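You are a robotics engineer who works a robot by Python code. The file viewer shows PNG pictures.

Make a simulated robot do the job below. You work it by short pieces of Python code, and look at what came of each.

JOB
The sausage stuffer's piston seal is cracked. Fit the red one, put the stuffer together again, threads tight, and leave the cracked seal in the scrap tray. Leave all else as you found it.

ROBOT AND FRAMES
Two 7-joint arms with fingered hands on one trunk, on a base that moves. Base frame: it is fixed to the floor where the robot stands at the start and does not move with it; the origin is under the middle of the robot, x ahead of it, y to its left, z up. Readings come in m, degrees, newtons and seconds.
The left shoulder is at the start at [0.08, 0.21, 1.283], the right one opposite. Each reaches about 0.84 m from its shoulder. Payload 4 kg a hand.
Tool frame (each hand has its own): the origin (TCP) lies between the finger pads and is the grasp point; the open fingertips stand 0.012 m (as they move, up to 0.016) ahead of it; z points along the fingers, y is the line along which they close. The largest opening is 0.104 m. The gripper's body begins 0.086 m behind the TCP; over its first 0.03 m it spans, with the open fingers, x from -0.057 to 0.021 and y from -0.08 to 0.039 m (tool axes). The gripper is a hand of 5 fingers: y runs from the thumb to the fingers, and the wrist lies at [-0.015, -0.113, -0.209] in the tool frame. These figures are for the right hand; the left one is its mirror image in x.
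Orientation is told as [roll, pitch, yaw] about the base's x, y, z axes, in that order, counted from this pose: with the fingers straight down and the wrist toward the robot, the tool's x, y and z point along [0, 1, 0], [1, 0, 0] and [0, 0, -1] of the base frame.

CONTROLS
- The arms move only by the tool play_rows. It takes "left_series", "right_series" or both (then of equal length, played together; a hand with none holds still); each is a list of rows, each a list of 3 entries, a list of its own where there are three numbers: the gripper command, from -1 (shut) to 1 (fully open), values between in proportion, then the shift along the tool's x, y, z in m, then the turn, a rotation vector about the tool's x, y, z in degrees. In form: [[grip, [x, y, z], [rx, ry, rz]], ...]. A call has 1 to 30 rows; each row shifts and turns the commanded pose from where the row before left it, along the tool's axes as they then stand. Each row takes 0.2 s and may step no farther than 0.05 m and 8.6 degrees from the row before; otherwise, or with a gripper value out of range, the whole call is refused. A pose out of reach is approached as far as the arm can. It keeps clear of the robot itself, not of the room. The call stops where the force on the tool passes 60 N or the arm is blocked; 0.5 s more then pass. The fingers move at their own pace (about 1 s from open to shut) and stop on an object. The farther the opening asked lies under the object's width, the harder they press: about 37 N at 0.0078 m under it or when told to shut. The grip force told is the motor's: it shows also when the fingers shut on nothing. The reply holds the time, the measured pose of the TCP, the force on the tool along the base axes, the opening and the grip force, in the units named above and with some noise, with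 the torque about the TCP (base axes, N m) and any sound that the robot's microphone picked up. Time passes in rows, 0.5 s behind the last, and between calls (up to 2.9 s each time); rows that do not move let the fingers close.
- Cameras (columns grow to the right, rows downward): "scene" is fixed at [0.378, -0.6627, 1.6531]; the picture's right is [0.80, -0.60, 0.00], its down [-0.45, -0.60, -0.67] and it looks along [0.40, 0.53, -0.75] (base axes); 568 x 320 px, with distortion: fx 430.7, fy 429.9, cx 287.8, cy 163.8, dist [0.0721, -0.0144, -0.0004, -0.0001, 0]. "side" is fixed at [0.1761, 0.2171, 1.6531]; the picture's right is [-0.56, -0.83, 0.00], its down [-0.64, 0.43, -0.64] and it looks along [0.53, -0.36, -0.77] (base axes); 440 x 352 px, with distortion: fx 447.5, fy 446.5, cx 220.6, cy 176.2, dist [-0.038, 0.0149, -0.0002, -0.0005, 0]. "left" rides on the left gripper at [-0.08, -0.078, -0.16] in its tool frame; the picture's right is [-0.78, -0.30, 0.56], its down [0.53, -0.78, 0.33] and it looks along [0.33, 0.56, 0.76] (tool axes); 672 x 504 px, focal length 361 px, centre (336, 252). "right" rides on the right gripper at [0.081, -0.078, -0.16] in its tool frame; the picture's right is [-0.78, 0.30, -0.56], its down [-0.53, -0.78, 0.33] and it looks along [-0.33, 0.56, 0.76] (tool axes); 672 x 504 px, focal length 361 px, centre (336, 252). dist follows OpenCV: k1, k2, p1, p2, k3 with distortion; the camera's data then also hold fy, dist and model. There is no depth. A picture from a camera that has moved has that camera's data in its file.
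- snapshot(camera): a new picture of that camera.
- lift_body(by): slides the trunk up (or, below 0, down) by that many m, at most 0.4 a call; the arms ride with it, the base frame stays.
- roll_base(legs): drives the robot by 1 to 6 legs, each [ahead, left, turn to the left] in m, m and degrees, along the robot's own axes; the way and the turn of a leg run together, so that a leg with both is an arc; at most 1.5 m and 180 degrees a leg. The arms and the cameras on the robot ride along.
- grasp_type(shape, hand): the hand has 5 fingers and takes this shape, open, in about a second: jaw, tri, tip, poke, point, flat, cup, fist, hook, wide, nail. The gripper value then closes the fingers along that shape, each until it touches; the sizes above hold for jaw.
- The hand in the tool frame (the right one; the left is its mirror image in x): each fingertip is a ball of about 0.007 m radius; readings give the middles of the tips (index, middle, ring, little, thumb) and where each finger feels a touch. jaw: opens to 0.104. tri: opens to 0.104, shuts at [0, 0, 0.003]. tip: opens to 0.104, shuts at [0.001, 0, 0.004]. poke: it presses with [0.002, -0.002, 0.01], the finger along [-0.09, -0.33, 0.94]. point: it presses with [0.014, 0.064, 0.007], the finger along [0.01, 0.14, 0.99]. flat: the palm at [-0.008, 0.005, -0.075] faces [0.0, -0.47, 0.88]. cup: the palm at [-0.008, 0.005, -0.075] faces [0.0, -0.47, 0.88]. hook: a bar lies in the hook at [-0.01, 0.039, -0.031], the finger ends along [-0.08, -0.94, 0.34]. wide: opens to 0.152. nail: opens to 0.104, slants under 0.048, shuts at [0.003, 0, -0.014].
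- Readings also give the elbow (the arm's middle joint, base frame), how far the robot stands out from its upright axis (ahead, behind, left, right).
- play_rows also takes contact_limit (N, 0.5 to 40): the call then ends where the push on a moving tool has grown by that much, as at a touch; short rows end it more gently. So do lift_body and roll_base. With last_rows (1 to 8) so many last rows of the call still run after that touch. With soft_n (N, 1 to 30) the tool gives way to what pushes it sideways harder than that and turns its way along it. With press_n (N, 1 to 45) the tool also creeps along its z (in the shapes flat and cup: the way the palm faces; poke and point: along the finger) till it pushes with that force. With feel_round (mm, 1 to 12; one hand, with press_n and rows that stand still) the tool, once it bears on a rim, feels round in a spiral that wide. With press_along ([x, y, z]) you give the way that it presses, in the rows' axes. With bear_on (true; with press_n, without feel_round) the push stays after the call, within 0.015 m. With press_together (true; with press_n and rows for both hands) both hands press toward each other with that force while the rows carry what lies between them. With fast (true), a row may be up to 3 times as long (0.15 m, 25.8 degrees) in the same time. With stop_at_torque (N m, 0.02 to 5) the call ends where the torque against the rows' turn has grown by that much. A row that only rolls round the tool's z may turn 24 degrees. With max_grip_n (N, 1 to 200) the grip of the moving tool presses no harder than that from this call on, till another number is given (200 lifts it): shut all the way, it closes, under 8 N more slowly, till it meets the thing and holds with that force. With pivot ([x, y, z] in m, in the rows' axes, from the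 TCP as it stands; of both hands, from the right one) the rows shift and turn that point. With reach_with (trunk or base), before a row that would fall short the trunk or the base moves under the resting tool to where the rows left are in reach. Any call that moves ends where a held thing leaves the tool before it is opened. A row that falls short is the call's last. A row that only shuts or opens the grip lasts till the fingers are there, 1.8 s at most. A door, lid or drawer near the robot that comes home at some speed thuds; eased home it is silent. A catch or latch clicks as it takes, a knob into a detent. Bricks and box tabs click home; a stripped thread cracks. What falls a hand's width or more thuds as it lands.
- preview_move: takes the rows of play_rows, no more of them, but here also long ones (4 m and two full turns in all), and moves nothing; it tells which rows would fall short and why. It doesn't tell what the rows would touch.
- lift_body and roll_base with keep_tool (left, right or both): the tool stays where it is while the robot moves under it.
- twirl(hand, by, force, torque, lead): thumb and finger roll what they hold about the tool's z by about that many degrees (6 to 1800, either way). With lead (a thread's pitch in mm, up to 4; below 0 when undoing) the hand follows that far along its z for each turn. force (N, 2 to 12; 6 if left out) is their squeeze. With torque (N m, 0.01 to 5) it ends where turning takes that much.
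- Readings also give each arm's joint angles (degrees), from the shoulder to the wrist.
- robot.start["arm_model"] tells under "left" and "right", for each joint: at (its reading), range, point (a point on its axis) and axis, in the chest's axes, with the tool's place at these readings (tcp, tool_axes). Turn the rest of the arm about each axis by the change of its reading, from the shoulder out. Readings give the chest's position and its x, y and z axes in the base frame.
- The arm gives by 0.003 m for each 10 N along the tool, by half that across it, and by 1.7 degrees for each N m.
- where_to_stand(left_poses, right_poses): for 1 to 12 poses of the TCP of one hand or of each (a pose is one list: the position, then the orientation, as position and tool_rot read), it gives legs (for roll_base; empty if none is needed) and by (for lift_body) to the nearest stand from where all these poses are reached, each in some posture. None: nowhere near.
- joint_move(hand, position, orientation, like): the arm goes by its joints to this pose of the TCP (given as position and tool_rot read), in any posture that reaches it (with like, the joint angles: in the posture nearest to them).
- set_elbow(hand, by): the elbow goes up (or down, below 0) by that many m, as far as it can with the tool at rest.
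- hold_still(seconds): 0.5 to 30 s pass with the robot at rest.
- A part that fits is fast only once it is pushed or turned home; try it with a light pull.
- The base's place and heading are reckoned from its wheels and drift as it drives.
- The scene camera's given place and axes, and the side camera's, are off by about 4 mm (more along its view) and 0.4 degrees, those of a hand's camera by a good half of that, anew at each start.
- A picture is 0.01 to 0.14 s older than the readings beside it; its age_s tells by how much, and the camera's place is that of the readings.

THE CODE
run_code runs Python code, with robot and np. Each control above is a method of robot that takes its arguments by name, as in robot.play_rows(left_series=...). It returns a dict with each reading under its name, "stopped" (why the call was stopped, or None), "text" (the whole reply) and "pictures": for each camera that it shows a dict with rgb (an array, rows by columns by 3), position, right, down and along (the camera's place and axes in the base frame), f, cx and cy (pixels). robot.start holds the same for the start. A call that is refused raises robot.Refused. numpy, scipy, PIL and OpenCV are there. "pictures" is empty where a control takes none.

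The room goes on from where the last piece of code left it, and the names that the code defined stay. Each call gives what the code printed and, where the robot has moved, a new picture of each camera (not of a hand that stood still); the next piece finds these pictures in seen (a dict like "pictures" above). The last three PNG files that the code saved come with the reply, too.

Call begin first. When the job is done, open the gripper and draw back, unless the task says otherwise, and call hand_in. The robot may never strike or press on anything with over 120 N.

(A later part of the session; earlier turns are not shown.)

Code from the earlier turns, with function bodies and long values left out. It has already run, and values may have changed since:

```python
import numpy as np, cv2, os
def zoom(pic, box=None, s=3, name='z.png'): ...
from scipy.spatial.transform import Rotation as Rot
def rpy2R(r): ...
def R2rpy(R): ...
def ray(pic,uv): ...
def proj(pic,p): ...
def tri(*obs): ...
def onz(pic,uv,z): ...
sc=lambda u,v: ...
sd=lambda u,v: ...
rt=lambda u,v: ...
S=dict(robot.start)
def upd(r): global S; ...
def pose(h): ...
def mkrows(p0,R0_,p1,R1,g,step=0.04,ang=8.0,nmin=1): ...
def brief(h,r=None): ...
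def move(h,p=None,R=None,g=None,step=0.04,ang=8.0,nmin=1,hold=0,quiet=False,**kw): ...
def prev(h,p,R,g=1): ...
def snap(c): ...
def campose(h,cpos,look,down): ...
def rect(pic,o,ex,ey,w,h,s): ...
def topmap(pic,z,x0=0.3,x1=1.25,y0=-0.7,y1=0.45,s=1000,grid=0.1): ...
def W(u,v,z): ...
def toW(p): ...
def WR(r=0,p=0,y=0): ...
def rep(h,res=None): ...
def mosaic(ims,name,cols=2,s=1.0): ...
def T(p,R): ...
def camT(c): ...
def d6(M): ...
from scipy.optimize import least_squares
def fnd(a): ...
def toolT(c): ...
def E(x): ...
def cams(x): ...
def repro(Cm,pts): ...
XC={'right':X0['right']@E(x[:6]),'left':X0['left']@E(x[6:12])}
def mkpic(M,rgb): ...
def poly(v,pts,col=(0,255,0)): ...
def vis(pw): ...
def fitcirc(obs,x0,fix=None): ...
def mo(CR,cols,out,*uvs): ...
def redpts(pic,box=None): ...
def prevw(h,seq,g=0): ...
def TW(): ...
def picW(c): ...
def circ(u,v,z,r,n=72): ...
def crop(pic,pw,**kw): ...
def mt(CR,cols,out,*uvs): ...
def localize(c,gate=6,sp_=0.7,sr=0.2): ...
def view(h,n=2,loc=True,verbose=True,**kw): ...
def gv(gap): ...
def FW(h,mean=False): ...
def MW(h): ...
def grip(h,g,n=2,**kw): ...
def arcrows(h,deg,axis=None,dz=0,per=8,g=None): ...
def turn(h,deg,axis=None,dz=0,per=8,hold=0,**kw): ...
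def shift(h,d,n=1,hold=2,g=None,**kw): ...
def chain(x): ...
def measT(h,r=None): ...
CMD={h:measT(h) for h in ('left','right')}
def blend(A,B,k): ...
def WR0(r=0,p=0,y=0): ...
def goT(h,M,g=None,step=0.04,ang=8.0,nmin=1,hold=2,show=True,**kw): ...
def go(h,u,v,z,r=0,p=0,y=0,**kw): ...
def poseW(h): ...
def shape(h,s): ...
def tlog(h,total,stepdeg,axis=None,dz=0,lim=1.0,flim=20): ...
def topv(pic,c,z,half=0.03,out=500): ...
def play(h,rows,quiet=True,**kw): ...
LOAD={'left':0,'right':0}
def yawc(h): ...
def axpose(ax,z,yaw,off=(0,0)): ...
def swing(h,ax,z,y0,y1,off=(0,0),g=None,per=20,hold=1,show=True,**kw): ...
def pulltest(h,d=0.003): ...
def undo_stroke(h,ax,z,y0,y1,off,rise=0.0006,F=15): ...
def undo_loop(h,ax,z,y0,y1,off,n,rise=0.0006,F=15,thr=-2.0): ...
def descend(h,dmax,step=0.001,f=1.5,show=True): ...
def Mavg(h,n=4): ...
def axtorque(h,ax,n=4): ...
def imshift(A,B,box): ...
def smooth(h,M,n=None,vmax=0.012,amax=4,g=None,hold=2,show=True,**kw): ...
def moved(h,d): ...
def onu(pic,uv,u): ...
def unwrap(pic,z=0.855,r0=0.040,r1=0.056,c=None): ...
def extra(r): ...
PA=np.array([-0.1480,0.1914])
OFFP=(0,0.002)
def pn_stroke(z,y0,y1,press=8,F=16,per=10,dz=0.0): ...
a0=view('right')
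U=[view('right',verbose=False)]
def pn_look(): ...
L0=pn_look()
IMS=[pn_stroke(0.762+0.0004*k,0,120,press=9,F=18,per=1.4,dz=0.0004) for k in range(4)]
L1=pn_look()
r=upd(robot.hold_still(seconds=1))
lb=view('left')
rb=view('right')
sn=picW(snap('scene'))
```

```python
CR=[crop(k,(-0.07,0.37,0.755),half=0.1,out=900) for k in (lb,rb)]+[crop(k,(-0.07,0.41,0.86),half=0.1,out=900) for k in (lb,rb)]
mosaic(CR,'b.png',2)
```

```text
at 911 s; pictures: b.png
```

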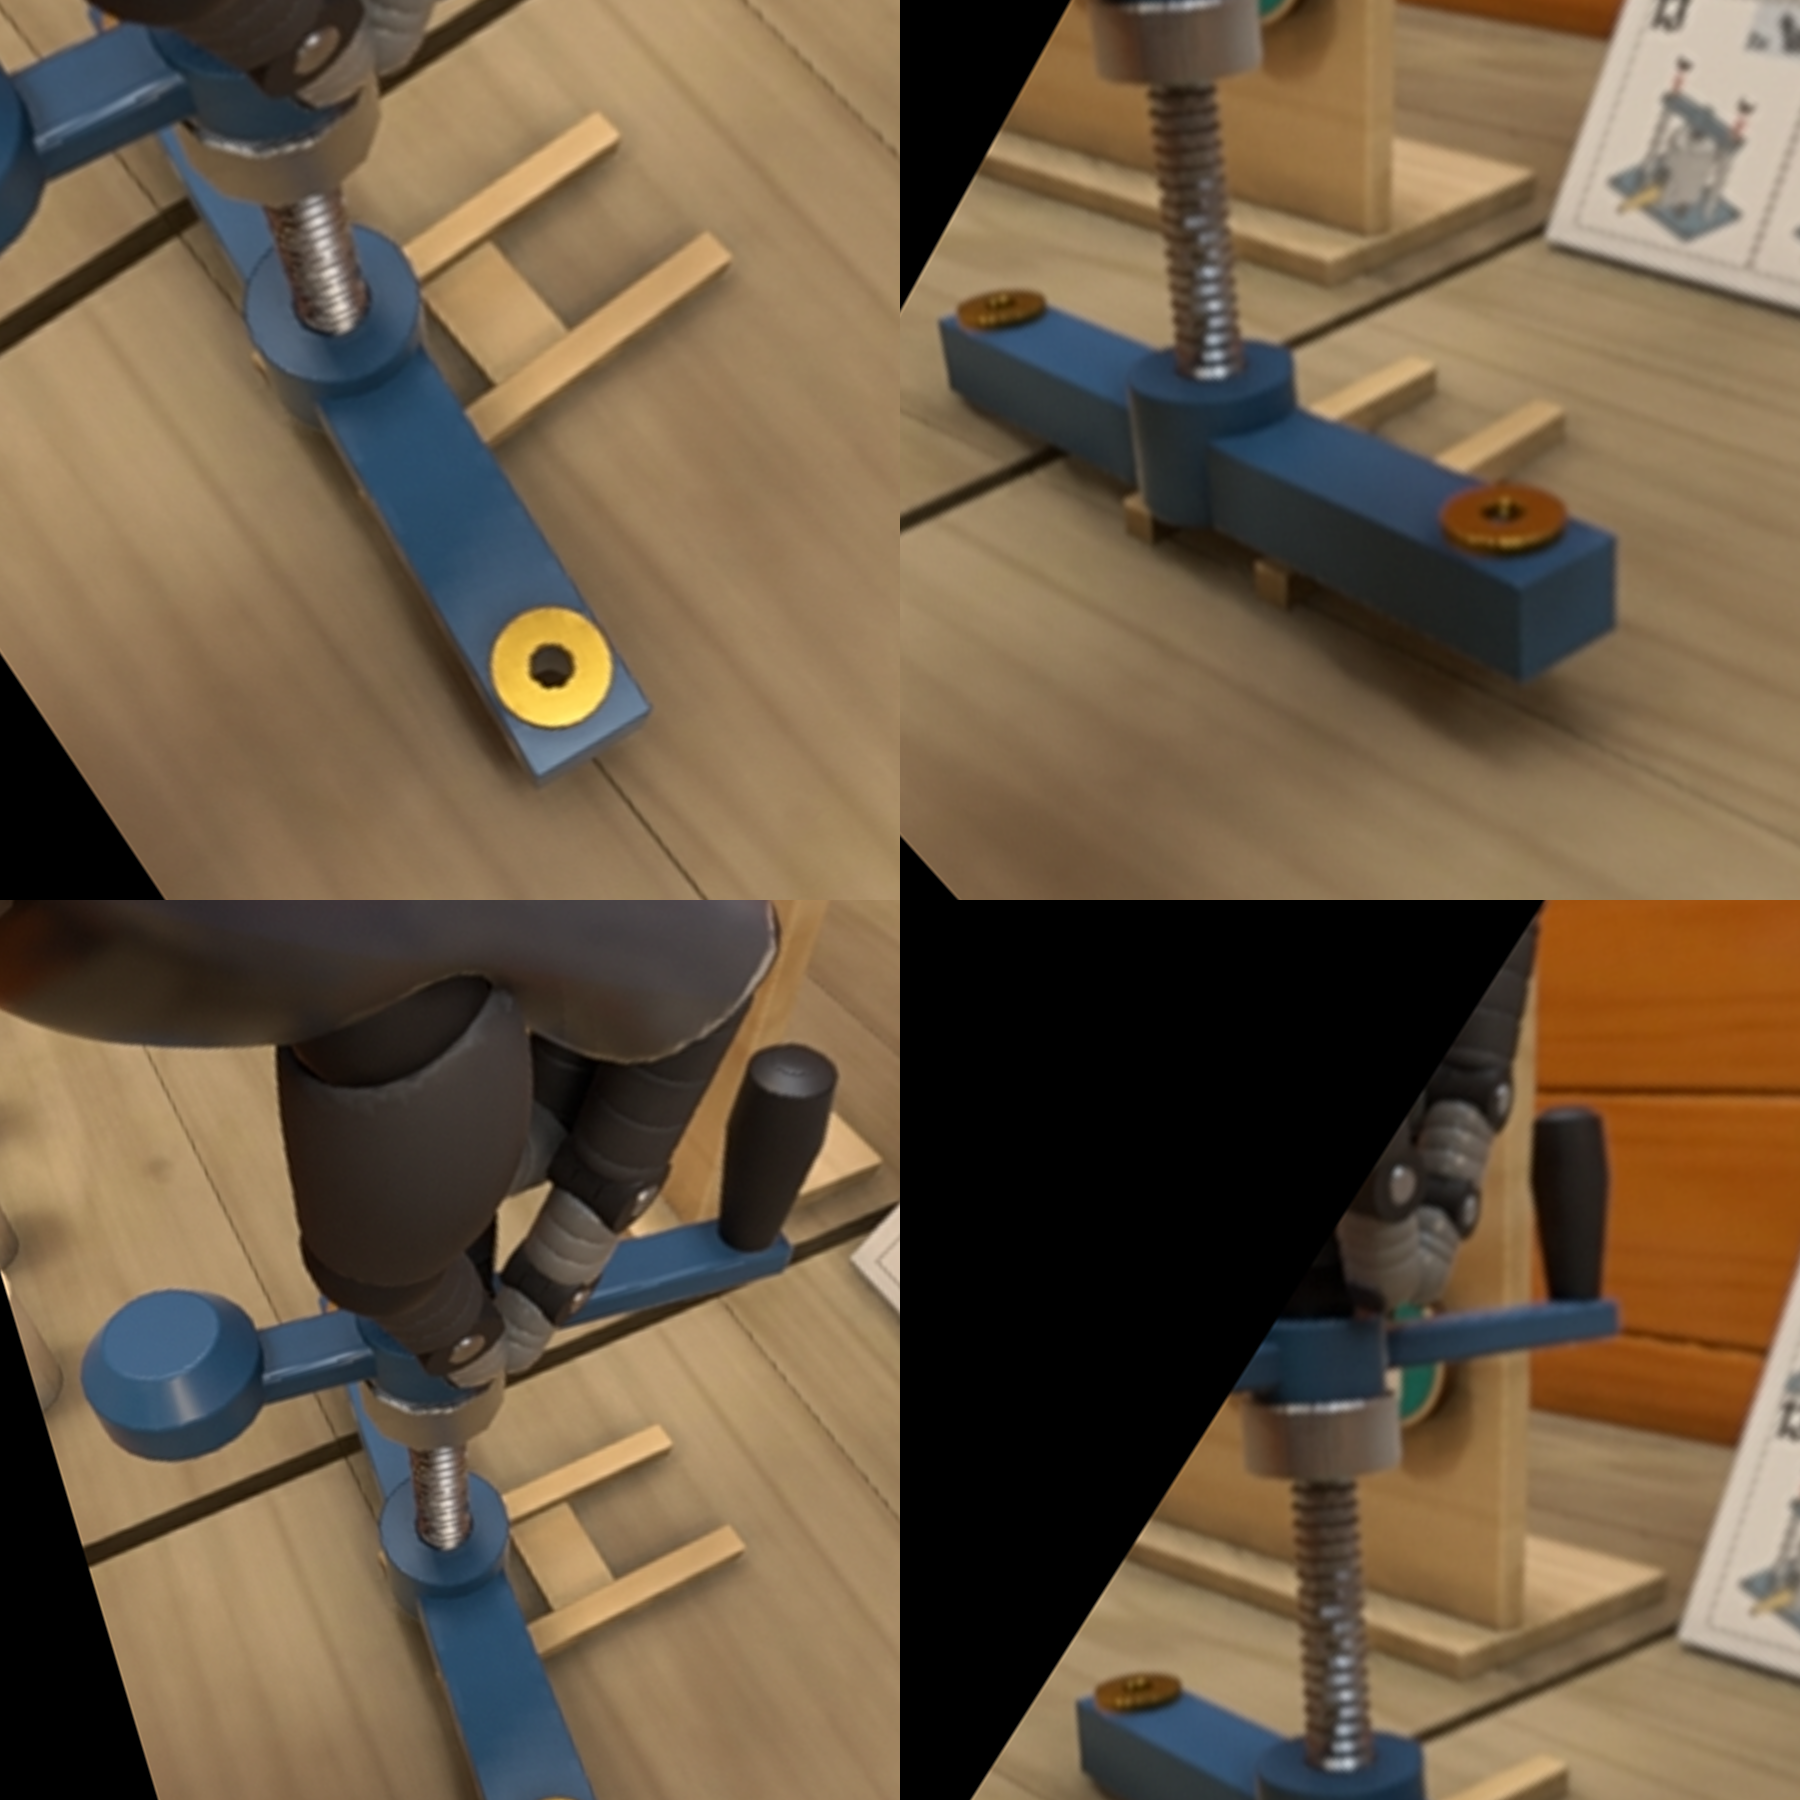

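```python
pFR=mt(CR,2,900,(538,777),(1521,587));pBR=mt(CR,2,900,(650,708),(1615,537));pB=mt(CR,2,900,(333,303),(1211,372));pW=mt(CR,2,900,(551,667),(1503,512))
pH=mt(CR,2,900,(793,1068),(1570,1110));pE=mt(CR,2,900,(790,1245),(1618,1305))
print(pFR,pBR,pB,pW,pH,pE,sep='\n')
def fitbridge(obs,x0):
    """obs: (pic,uv,point in bridge frame (origin: centre of underside))"""
    def f(x):
        M=T(x[:3],Rot.from_euler('xyz',x[3:],degrees=True).as_matrix())
        return np.concatenate([proj(c,(M@np.r_[p,1])[:3])-uv for c,uv,p in obs])
    r=least_squares(f,x0,x_scale=[1e-3]*3+[1]*3);return r.x,np.round(r.fun,1)
def ob(CR,cols,out,p,*uvs): return [(c,np.array(uv,float),np.array(p)) for c,uv in mo(CR,cols,out,*uvs)]
HB=0.0208
obs=ob(CR,2,900,(-0.015,-0.1112,HB),(538,777),(1521,587))+ob(CR,2,900,(0.015,-0.1112,HB),(650,708),(1615,537))+ob(CR,2,900,(0,0,0.0303),(333,303),(1211,372))+ob(CR,2,900,(-0.015,0.1112,HB),(938,319))+ob(CR,2,900,(-0.015,0.1112,0),(951,387))+ob(CR,2,900,(-0.015,-0.1112,0),(1523,683))+ob(CR,2,900,(0,0,0.1015),(1180,75))
x,e_=fitbridge(obs,[-0.07,0.41,0.73,0,0,0]);print(x,e_)
MB=T(x[:3],Rot.from_euler('xyz',x[3:],degrees=True).as_matrix())
print('knob',MB@[0,0,0.1525,1],'tip',MB@[0,0,-0.0105,1],'washer in bridge frame',np.linalg.inv(MB)@np.r_[pW[0],1],'handle',np.linalg.inv(MB)@np.r_[pH[0],1])
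def onplane(pic,uv,M,z):
    o,v=ray(pic,uv);Mi=np.linalg.inv(M);o=(Mi@np.r_[o,1])[:3];v=Mi[:3,:3]@v;return (o+v*(z-o[2])/v[2]).round(4)
print('left washer',onplane(CR[1],(1002-900,305),MB,0.0245),'right washer',onplane(CR[0],(551,667),MB,0.0245))
```

```text
(array([-0.0993,  0.3028,  0.7613]), [0.7, 0.8])
(array([-0.0724,  0.2996,  0.7612]), [0.8, 0.9])
(array([-0.0712,  0.4119,  0.7617]), [0.8, 0.8])
(array([-0.0838,  0.3183,  0.7647]), [0.8, 0.9])
(array([0.0054, 0.4094, 0.9113]), [1.2, 0.9])
(array([0.0148, 0.3999, 0.8622]), [1.2, 1.1])
[-0.0702  0.4094  0.7314 -4.5366 -1.2189 -7.6947] [-6.2  1.4 -4.6  4.9  7.2 -4.3  7.6 -3.3  1.6 -1.4  2.8 -0.3 -1.4  2.7 -1.5  2.9 -3.9  3.8 -0.5 -7.1]
knob [-0.0718  0.4218  0.8834  1.    ] tip [-0.0701  0.4085  0.7209  1.    ] washer in bridge frame [-0.0005 -0.0944  0.0259  1.    ] handle [ 0.0788 -0.004   0.1785  1.    ]
left washer [-0.0007  0.0985  0.0245] right washer [-0.0003 -0.0943  0.0245]
at 911 s; pictures: none, as the robot has not moved
```

```python
LOAD['left']=0
CMD['left']=blend(measT('left'),lb['tool'],0.5)
grip('left',-1,n=2,max_grip_n=4)
r0=view('right',verbose=False);bx=(232,2,285,55)
for i in range(4):
    shift('left',[0,-0.002,0],hold=4)
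    r1=view('right',verbose=False);print(FW('left',True).round(2),imshift(r0['rgb'],r1['rgb'],(225,12,270,55)))
```

```text
left t 912.1 W [-0.0658  0.3985  0.882 ] rpy [-0.4  0.3 14.7] F [ 0.1 -0.2 -0.1] M [-0.02 -0.04  0.03] gap 0.0002 gf 5.8 stop None
left t 913.2 W [-0.0665  0.3963  0.8822] rpy [-0.4  0.3 14.7] F [-0.2 -0.3 -0.3] M [-0.   -0.01  0.  ] gap 0.0002 gf 4.1 stop None
[-0.09 -0.62  0.11] (array([0.125, 1.5  ]), 0.97)
left t 914.3 W [-0.0664  0.3938  0.882 ] rpy [-0.4  0.3 14.7] F [-0.1 -0.6 -0.3] M [ 0.01 -0.02 -0.02] gap 0.0002 gf 3.9 stop None
[ 0.23 -0.93 -0.43] (array([0.375, 3.125]), 0.936)
left t 915.4 W [-0.0667  0.3911  0.8811] rpy [-0.4  0.3 14.7] F [ 0.5 -1.8 -1. ] M [-0.   -0.02  0.02] gap 0.0002 gf 4.0 stop None
[ 0.12 -0.82 -0.51] (array([0.75 , 4.875]), 0.928)
left t 916.5 W [-0.066   0.389   0.8826] rpy [-0.4  0.3 14.7] F [-0.4 -1.3 -0.1] M [ 0.01 -0.02 -0.01] gap 0.0002 gf 3.5 stop None
[-0.17 -0.95 -0.43] (array([0.875, 6.5  ]), 0.921)
at 917 s; pictures: scene, left, side
```

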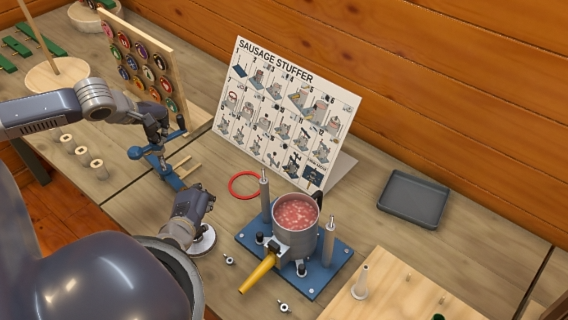

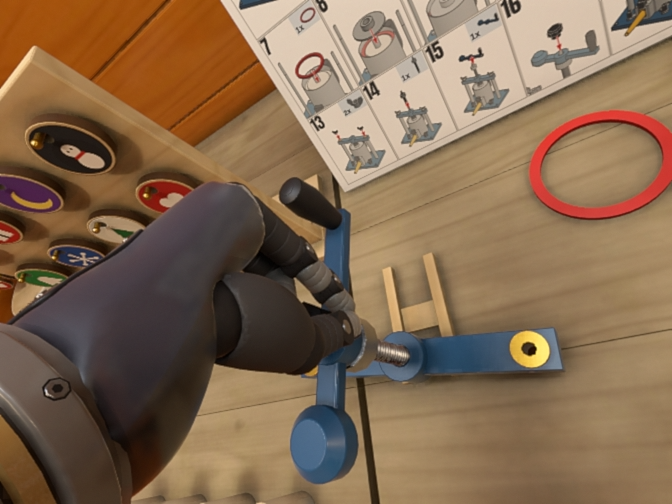

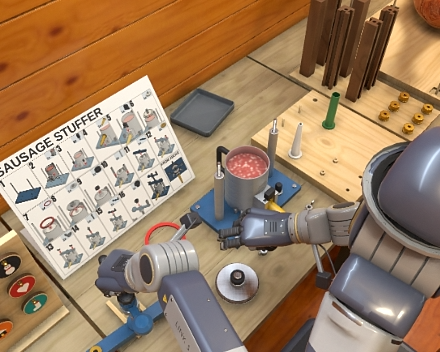

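```python
tot=0
for i in range(8):
    r0=r1
    shift('left',[0,-0.0015,0],hold=4)
    r1=view('right',verbose=False);sh=imshift(r0['rgb'],r1['rgb'],(225,18,270,60));print(FW('left',True).round(2),sh)
    if abs(sh[0][1])<0.3 and abs(FW('left',True)[1])<0.4: break
lb=view('left');rb=r1
CR=[crop(k,(-0.07,0.37,0.755),half=0.1,out=900) for k in (lb,rb)]
mosaic(CR,'b.png',2)
```

```text
left t 917.6 W [-0.0659  0.3889  0.8824] rpy [-0.4  0.3 14.7] F [ 0.   0.  -0.6] M [ 0.01  0.04 -0.01] gap 0.0002 gf 4.4 stop None
[ 0.15 -0.89 -0.78] (array([0.125, 1.5  ]), 0.984)
left t 919.3 W [-0.0652  0.3874  0.8821] rpy [-0.4  0.3 14.7] F [ 0.1 -0.1 -0.4] M [ 0.02 -0.    0.  ] gap 0.0002 gf 3.9 stop None
[ 0.06 -0.35 -0.09] (array([0.  , 0.25]), 0.99)
  loc left n 29 tool W [-0.0652  0.3861  0.8819] rpy [-0.38  0.32 14.59] corr mm [ 0.4 -0.1 -0.1]
at 919 s; pictures: scene, left, side, b.png
```

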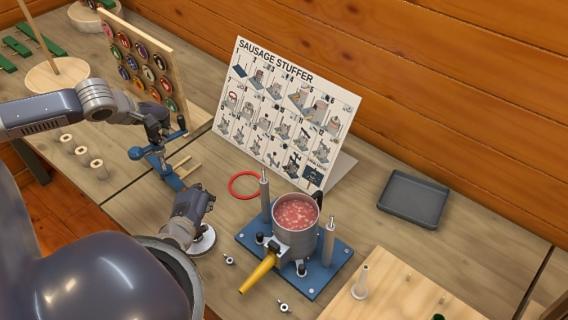

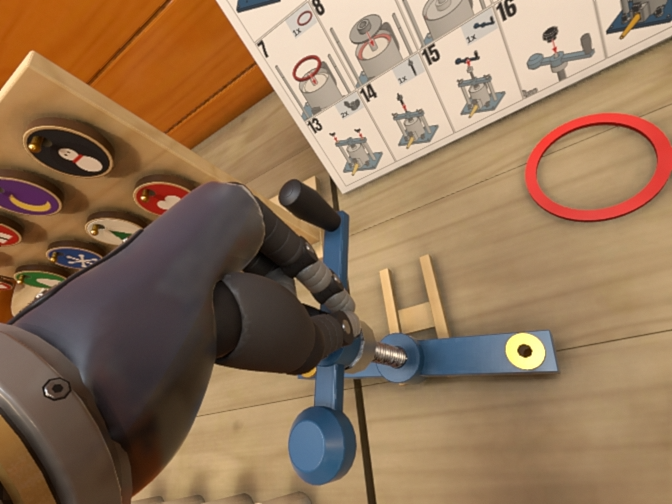

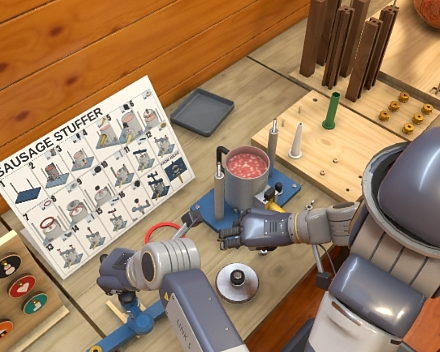

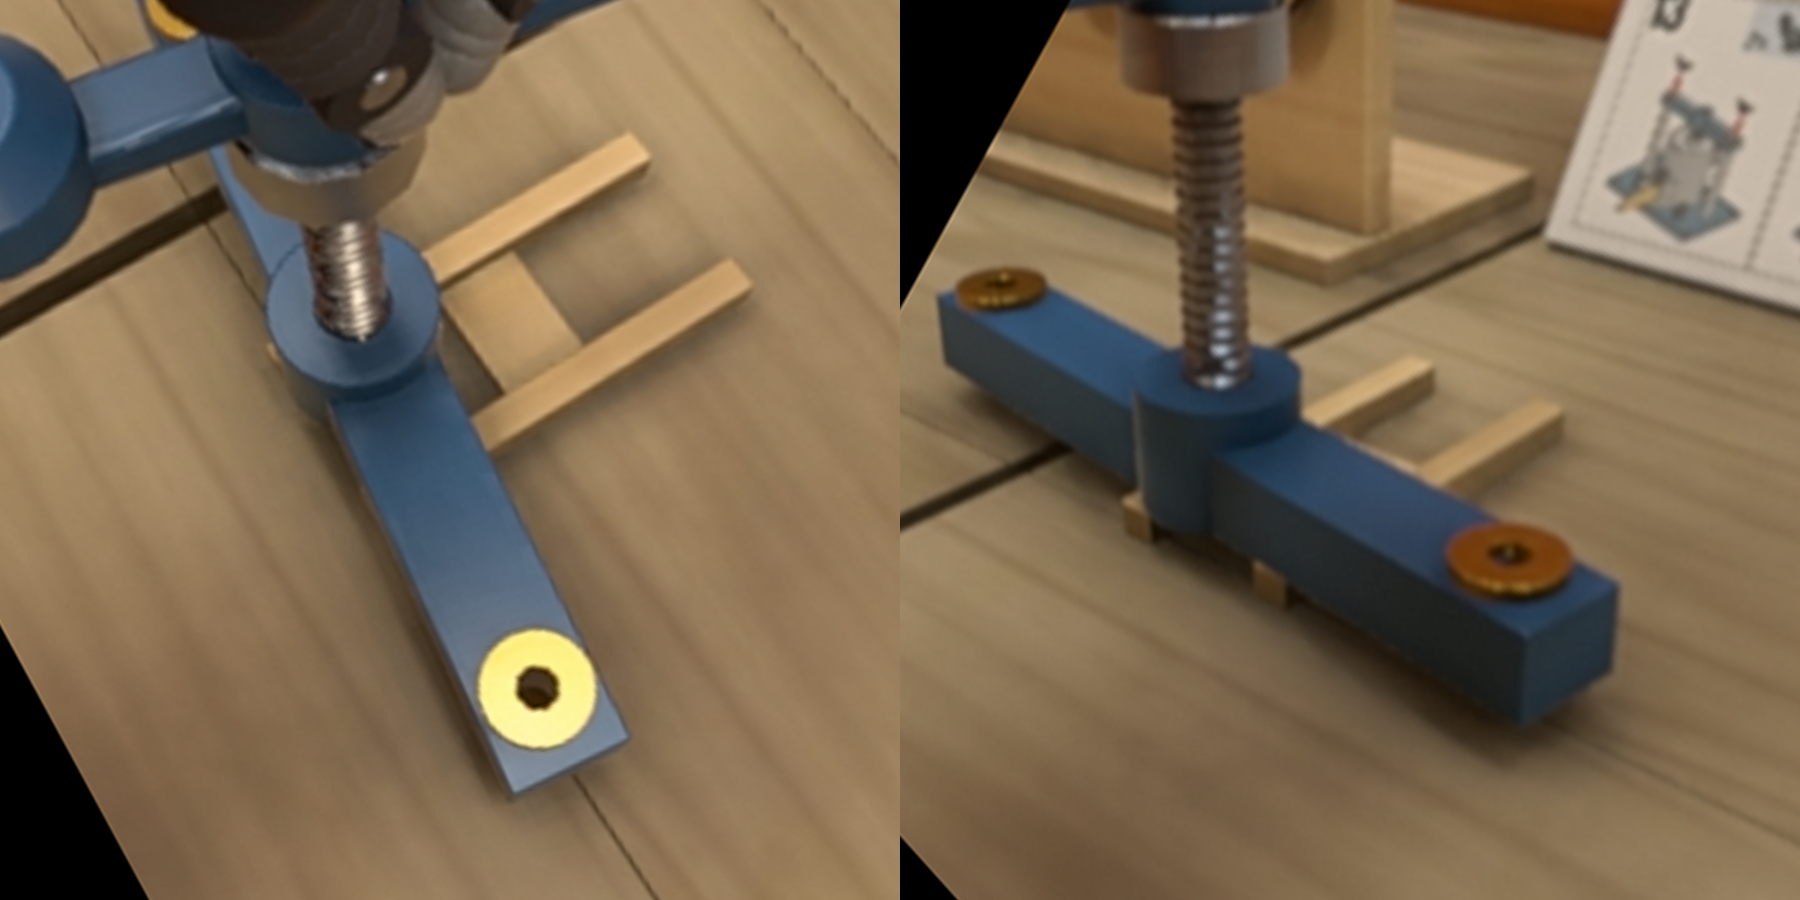

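```python
r0=r1
for i in range(3):
    shift('left',[0,-0.002,0],hold=4)
    r1=view('right',verbose=False);print(FW('left',True).round(2),imshift(r0['rgb'],r1['rgb'],(225,18,270,60)))
obs=ob(CR,2,900,(-0.015,-0.1112,HB),(513,796),(1523,637))+ob(CR,2,900,(0.015,-0.1112,HB),(630,738),(1618,584))+ob(CR,2,900,(0,0,0.0303),(353,306),(1217,380))+ob(CR,2,900,(-0.015,0.1112,HB),(936,295))+ob(CR,2,900,(-0.015,0.1112,0),(945,364))+ob(CR,2,900,(-0.015,-0.1112,0),(1521,727))+ob(CR,2,900,(0,0,0.1015),(1204,87))
x,e_=fitbridge(obs,[-0.07,0.41,0.73,0,0,0]);print(x,e_)
MB=T(x[:3],Rot.from_euler('xyz',x[3:],degrees=True).as_matrix())
print('knob',MB@[0,0,0.1525,1])
print('left washer',onplane(CR[1],(1002-900,284),MB,0.0245),'right washer',onplane(CR[0],(537,689),MB,0.0245))
```

```text
left t 920.4 W [-0.0662  0.3847  0.8809] rpy [-0.4  0.3 14.7] F [ 0.2 -0.9  0.4] M [-0.06  0.02  0.  ] gap 0.0002 gf 4.3 stop None
[-0.19  0.27  0.35] (array([0., 0.]), 0.997)
left t 921.5 W [-0.0659  0.3828  0.8816] rpy [-0.4  0.3 14.7] F [ 0.2 -0.2 -0.4] M [-0.   -0.07 -0.03] gap 0.0002 gf 3.6 stop None
[-0.17 -0.08  0.1 ] (array([0., 0.]), 0.997)
left t 922.6 W [-0.0654  0.3806  0.8813] rpy [-0.4  0.3 14.7] F [-0.4 -0.8  0. ] M [ 0.02  0.02 -0.02] gap 0.0002 gf 4.3 stop None
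[-0.14 -0.12 -0.01] (array([0., 0.]), 0.997)
[-0.0704  0.4095  0.73    0.0199 -0.8732 -7.7167] [-7.9 -0.8 -0.8  4.5  3.5 -4.8  8.8 -2.  -0.4 -0.9  3.2 -0.1 -1.3  3.  -0.5  1.8 -3.1  3.5 -0.2 -7.2]
knob [-0.0727  0.4097  0.8825  1.    ]
left washer [-0.0003  0.0991  0.0245] right washer [ 0.0003 -0.0947  0.0245]
at 923 s; pictures: scene, left, side
```

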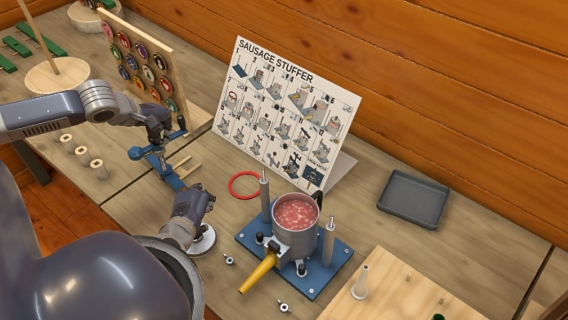

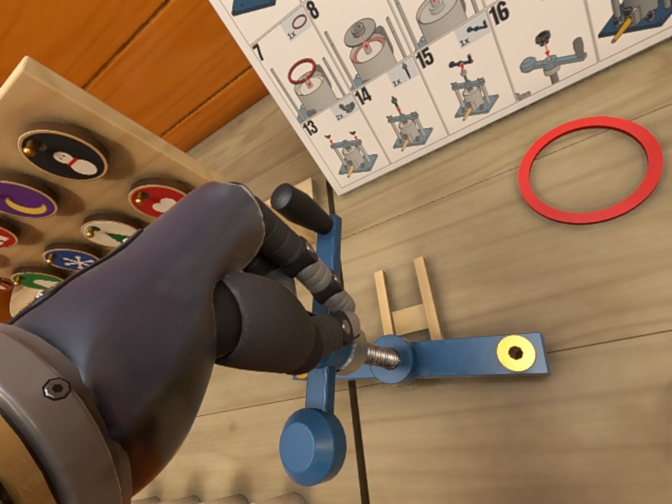

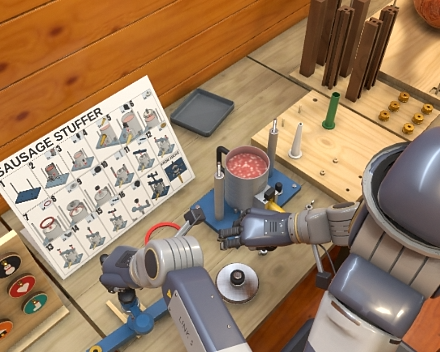

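```python
shift('left',[0,-0.01,0.0],n=2)
shift('left',[0,0,0.09],n=4)
go('right',-0.13,0.10,0.93,0,0,60,show=False)
go('left',-0.22,0.36,0.97,0,0,-30,show=False)
r=shape('left','point');print(S['left_fingertips'],S['left_finger_gap'])
grip('left',-1,n=3,max_grip_n=30);print(S['left_fingertips'])
grip('left',1,n=3);print(S['left_fingertips'])
pv=view('right')
CRp=[crop(pv,(-0.148,0.191,0.74),half=0.07,out=700),crop(rb,(-0.148,0.191,0.74),half=0.07,out=700),crop(L1,(-0.148,0.191,0.74),half=0.07,out=700)]
mosaic(CRp,'a.png',3)
```

```text
left t 923.5 W [-0.0662  0.3703  0.883 ] rpy [-0.4  0.3 14.7] F [ 1.   0.3 -1.2] M [-0.02  0.01  0.01] gap 0.0002 gf 4.3 stop None
left t 924.8 W [-0.0669  0.3714  0.9725] rpy [-0.4  0.3 14.7] F [ 0.6 -0.1 -0.1] M [ 0.02  0.03 -0.03] gap 0.0002 gf 4.1 stop None
   (rebased by [15.9 22.4 -0.2  0.2 -0.1 -7.5] )
[[-0.014, 0.0658, -0.0028], [0.0105, -0.0072, -0.0549], [0.025, -0.0116, -0.0579], [0.0372, -0.0093, -0.0626], [-0.0185, 0.0336, -0.0263]] 0.0002
left t 930.6 W [-0.1928  0.3626  0.9702] rpy [ -0.1   0.2 -22.4] F [-0.9 -0.6 -0.1] M [ 0.03  0.03 -0.03] gap 0.0002 gf 0.1 stop None
[[-0.0143, 0.0626, 0.0007], [0.011, -0.0068, -0.0576], [0.0252, -0.01, -0.0617], [0.0362, -0.0108, -0.0671], [-0.0175, 0.0305, -0.0275]]
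left t 936.2 W [-0.1928  0.3626  0.9702] rpy [ -0.1   0.2 -22.4] F [0.5 0.2 0. ] M [-0.05  0.03  0.04] gap 0.0002 gf 0.1 stop None
[[-0.0143, 0.0626, 0.0007], [0.011, -0.0068, -0.0576], [0.0252, -0.01, -0.0617], [0.0362, -0.0108, -0.0671], [-0.0175, 0.0305, -0.0275]]
  loc right n 141 tool W [-0.1289  0.0996  0.931 ] rpy [ 0.2  -0.   59.95] corr mm [0.7 0.7 0.1]
at 936 s; pictures: scene, right, left, side
```

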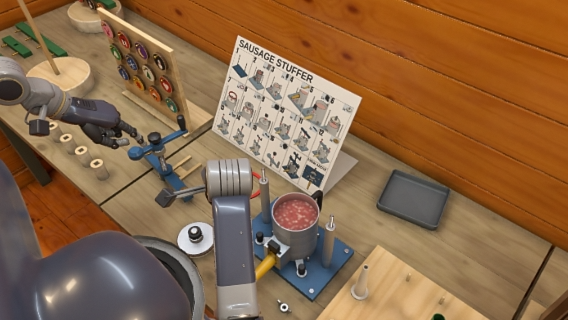

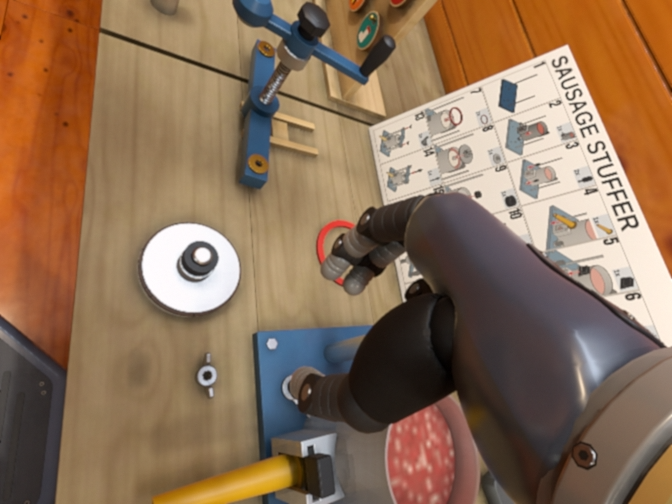

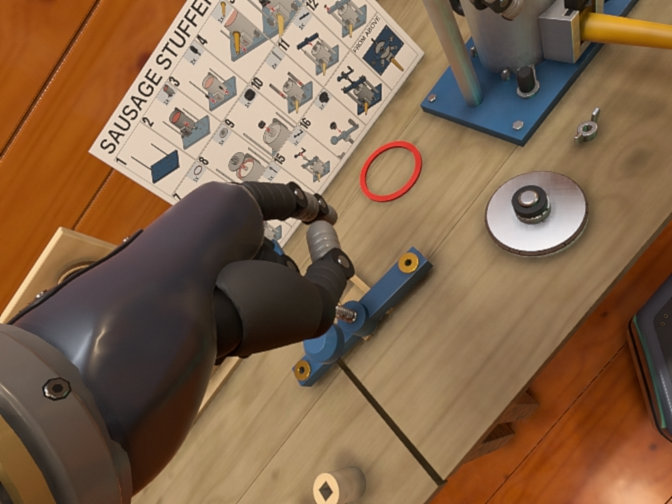

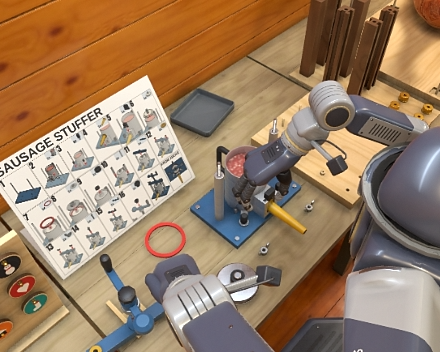

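```python
lv=view('left')
def stemtop(pic,c0,z,r=0.0155):
    return crop(pic,(c0[0],c0[1],z),half=0.03,out=500)
CR=[stemtop(k,(-0.148,0.191),0.765) for k in (lv,pv,rb,L1)];mosaic(CR,'a.png',4)
TIP=np.array([-0.0143,0.0626,0.0007])
def leftpress(c,z,phi=140,rad=0.034,pitch=-20):
    R=WR0(0,pitch,phi-180);tip=np.array([c[0]+rad*np.cos(np.radians(phi)),c[1]+rad*np.sin(np.radians(phi)),z])
    return T(tip-R@TIP,R)
def q6(M): return tuple(M[:3,3])+tuple(R2rpy(M[:3,:3]))
for z in (0.85,0.743):
    M=leftpress((-0.148,0.191),z);print(np.round(q6(M),3),'wrist',(M@[0.015,-0.113,-0.209,1]).round(3),'cam',(M@XC['left'])[:3,3].round(3))
prevw('left',[q6(leftpress((-0.148,0.191),z)) for z in (0.88,0.8,0.743)]);print(toW(S['left_elbow']),S['left_joint angles'])
```

```text
loc left n 220 tool W [-0.1933  0.3612  0.9701] rpy [ -0.16   0.17 -22.49] corr mm [ 0.5 -0.4 -0.4]
[ -0.21    0.262   0.829   0.    -20.    -40.   ] wrist [-0.337  0.387  0.987  1.   ] cam [-0.363  0.284  0.953]
[ -0.21    0.262   0.722   0.    -20.    -40.   ] wrist [-0.337  0.387  0.88   1.   ] cam [-0.363  0.284  0.846]
[1, 2, 3] left hand would fall short: row 1, 2, 3 (row 1: joint 1, 3 at its end (1 is at the shoulder); short by 0.048 m and 9.0 degrees; another posture of the arm reaches the last pose; with reach_with the robot looks for a place from which the rows are in reach)
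left fingertips at the last pose, as now bent (base frame): [[0.506, -0.045, 0.743], [0.442, 0.016, 0.773], [0.445, 0.031, 0.777], [0.449, 0.043, 0.782], [0.469, -0.03, 0.757]]
[-0.5162  0.5163  1.3549] [106.6, 102.3, -127.0, 126.1, 83.6, -16.4, -8.2]
at 936 s; pictures: scene, side, a.png
```

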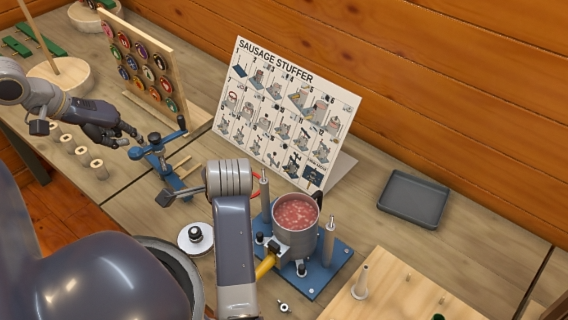

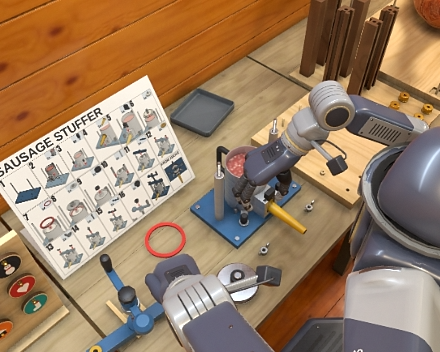

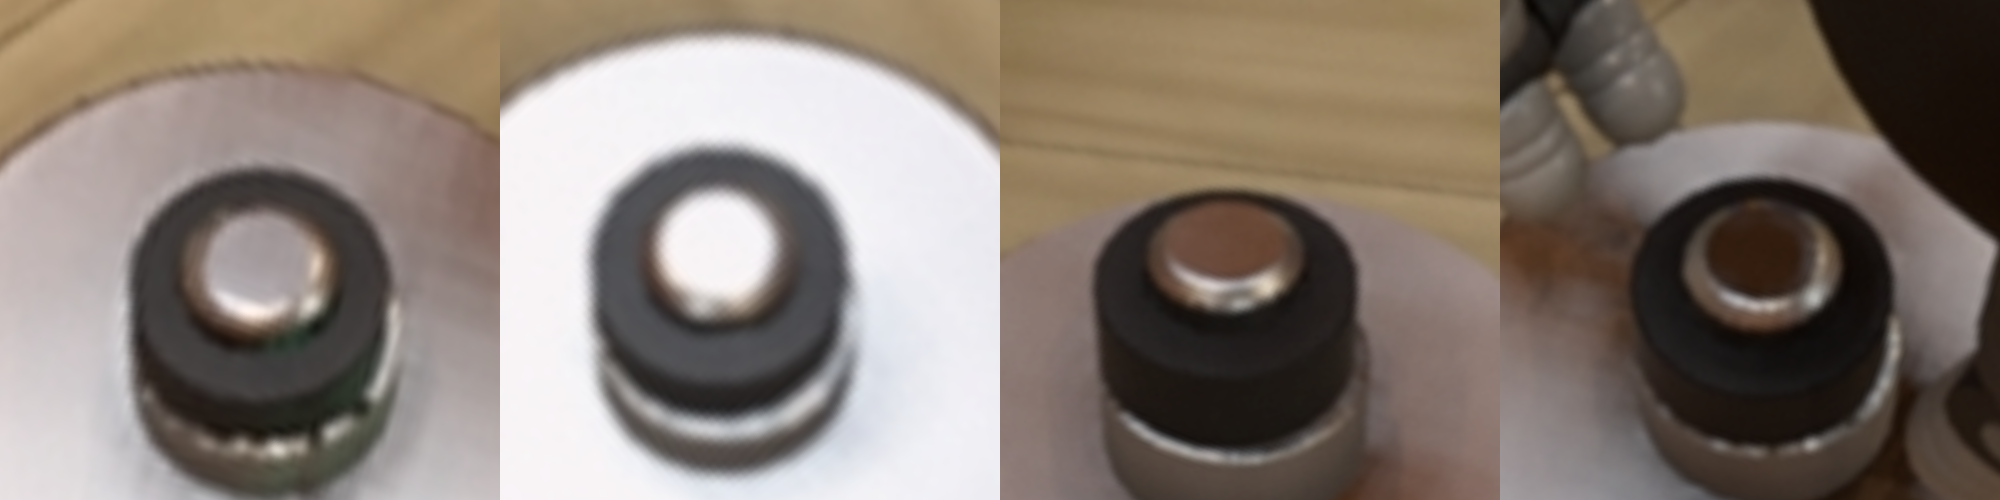

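```python
p,e_=mt(CR,4,500,(261,261),(719,247),(1226,240),(1761,250));print(p,e_);PA=p[:2].copy()
r=upd(robot.set_elbow(hand='left',by=-0.35));extra(r);print(toW(S['left_elbow']),S['left_joint angles']);CMD['left']=measT('left');rep('left')
prevw('left',[q6(leftpress(PA,z)) for z in (0.88,0.8,0.743)])
```

```text
[-0.1516  0.1926  0.7696] [1.7, 5.6, 5.5, 4.0]
   >> left hand out of reach, approached as far as the arm can: row 1
[-0.5162  0.5163  1.3549] [106.6, 102.3, -127.0, 126.1, 83.6, -16.4, -8.2]
left t 936.7 W [-0.1928  0.3626  0.9702] rpy [ -0.1   0.2 -22.4] F [ 0.3 -0.3  0.4] M [-0.01 -0.01 -0.03] gap 0.0002 gf 0.0 stop None
[1, 2, 3] left hand would fall short: row 1, 2, 3 (row 1: joint 1, 3 at its end (1 is at the shoulder); short by 0.052 m and 10.0 degrees; another posture of the arm reaches the last pose; with reach_with the robot looks for a place from which the rows are in reach)
left fingertips at the last pose, as now bent (base frame): [[0.502, -0.045, 0.743], [0.438, 0.017, 0.773], [0.441, 0.032, 0.777], [0.445, 0.043, 0.781], [0.465, -0.029, 0.757]]
at 937 s; pictures: scene, side
```

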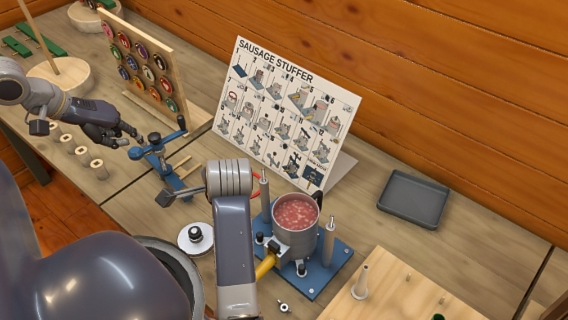

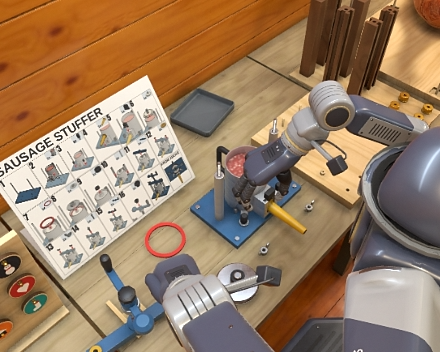

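```python
go('right',-0.14,-0.15,0.98,0,0,40,show=False)
go('left',-0.10,0.33,1.05,0,0,-22)
go('left',-0.02,0.30,1.08,0,-20,-22)
print(toW(S['left_elbow']),S['left_joint angles'])
r=upd(robot.set_elbow(hand='left',by=-0.35));extra(r);print(toW(S['left_elbow']),S['left_joint angles']);rep('left')
prevw('left',[q6(leftpress(PA,z)) for z in (0.98,0.88,0.8,0.743)])
```

```text
left t 940.2 W [-0.1002  0.3276  1.0509] rpy [  0.1  -0.1 -22. ] F [ 0.4  0.4 -0.8] M [-0.01  0.    0.01] gap 0.0002 gf 0.1 stop None
left t 941.4 W [-0.0217  0.2991  1.0809] rpy [ -0.1 -20.  -22. ] F [-0.2 -0.5 -0.3] M [-0.01  0.01 -0.02] gap 0.0002 gf 0.1 stop None
[-0.4275  0.543   1.2894] [88.8, 90.5, -101.0, 118.3, 68.8, -24.1, 19.3]
   >> left hand out of reach, approached as far as the arm can: row 1
[-0.3736  0.3535  1.0043] [62.6, 26.3, -38.0, 118.4, 50.0, -84.8, -21.2]
left t 943.9 W [-0.0214  0.2985  1.0807] rpy [  0.1 -20.3 -22.1] F [ 0.1 -0.3  0.5] M [-0.01 -0.03 -0.04] gap 0.0002 gf 0.0 stop None
[1, 2, 3, 4] every row is in reach
left fingertips at the last pose, as now bent (base frame): [[0.501, -0.043, 0.743], [0.438, 0.018, 0.773], [0.441, 0.034, 0.777], [0.445, 0.045, 0.782], [0.464, -0.027, 0.758]]
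at 944 s; pictures: scene, right, left, side
```

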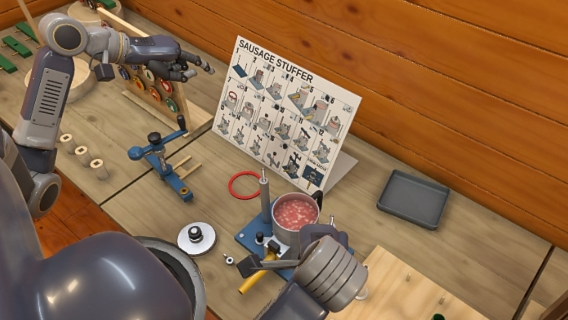

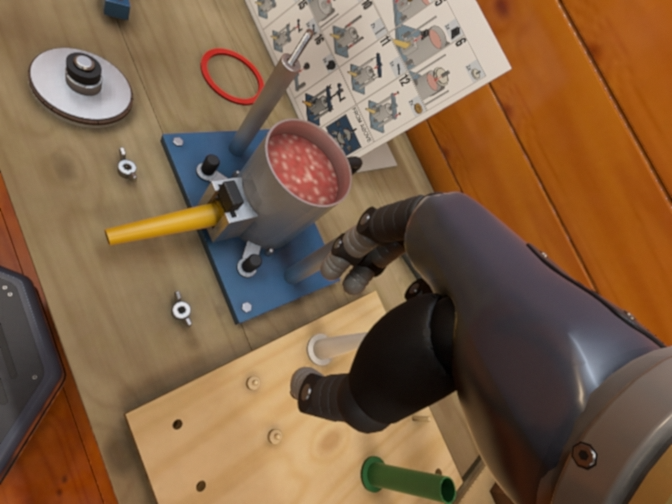

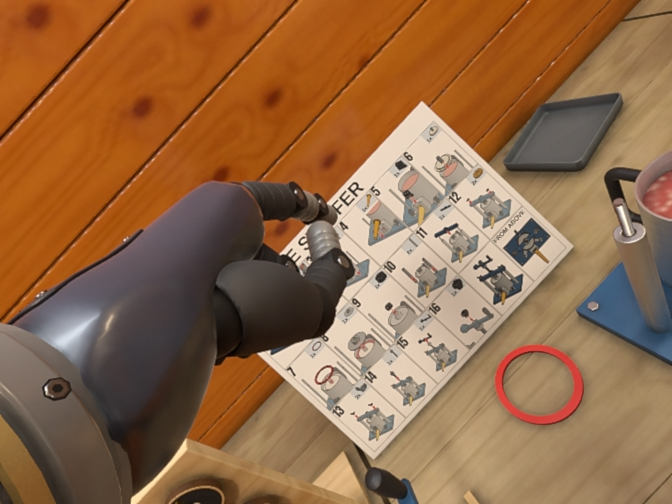

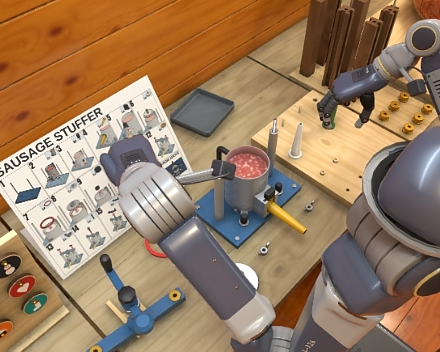

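```python
for z in (0.99,0.88,0.79):
    goT('left',leftpress(PA,z),contact_limit=8 if z<0.9 else None) if z<0.9 else goT('left',leftpress(PA,z))
    print(toW(S['left_elbow']))
goT('left',leftpress(PA,0.755),step=0.01,contact_limit=4)
lv=view('left')
go('right',-0.15,0.05,0.93,0,0,50,show=False)
goT('right',axpose(PA,0.84,50,OFFP),g=gv(0.048))
goT('right',axpose(PA,0.763,50,OFFP),step=0.02,contact_limit=4)
a=view('right');lv=view('left')
mosaic([crop(k,(PA[0],PA[1],0.75),half=0.08,out=700) for k in (lv,a)],'a.png',2)
```

```text
left t 945.8 W [-0.2153  0.2628  0.968 ] rpy [  0.2 -20.1 -39.9] F [-0.2  0.9 -0.1] M [-0.02 -0.01 -0.01] gap 0.0002 gf 0.0 stop None
[-0.4458  0.1314  1.0023]
left t 951.3 W [-0.2156  0.2632  0.8604] rpy [  0.2 -20.  -40.4] F [ 0.   0.2 -0.3] M [-0.02 -0.01  0.01] gap 0.0002 gf 0.1 stop None
[-0.4651  0.1182  1.0138]
left t 955.5 W [-0.2138  0.2637  0.7692] rpy [  0.1 -20.  -40.4] F [-0.1 -0.1  0.7] M [ 0.01 -0.03  0.  ] gap 0.0002 gf 0.1 stop None
[-0.4622  0.1289  1.007 ]
left t 957.4 W [-0.213   0.2637  0.7335] rpy [  0.1 -19.9 -39.8] F [-0.3  0.6 -0.7] M [-0.   -0.01 -0.01] gap 0.0002 gf 0.1 stop None
  loc left n 154 tool W [-0.2136  0.2633  0.7339] rpy [  0.02 -19.99 -39.86] corr mm [-0.3  0.1 -0.1]
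right t 961.7 W [-0.1532  0.1917  0.8403] rpy [-0.  -0.1 49.8] F [ 0.7 -0.5  0.4] M [-0.02 -0.03 -0.02] gap 0.048 gf 0.0 stop None
right t 965.3 W [-0.1536  0.1893  0.7623] rpy [-0.3 -0.2 50. ] F [ 0.1 -0.4 -0.7] M [-0.   -0.01 -0.01] gap 0.048 gf 0.1 stop None
  loc right n 39 tool W [-0.1526  0.19    0.763 ] rpy [-0.11  0.03 49.89] corr mm [0.7 0.2 0.3]
  loc left n 142 tool W [-0.2147  0.2637  0.734 ] rpy [ -0.04 -19.94 -39.83] corr mm [-0.   0.1  0.1]
at 965 s; pictures: scene, right, left, side, a.png
```

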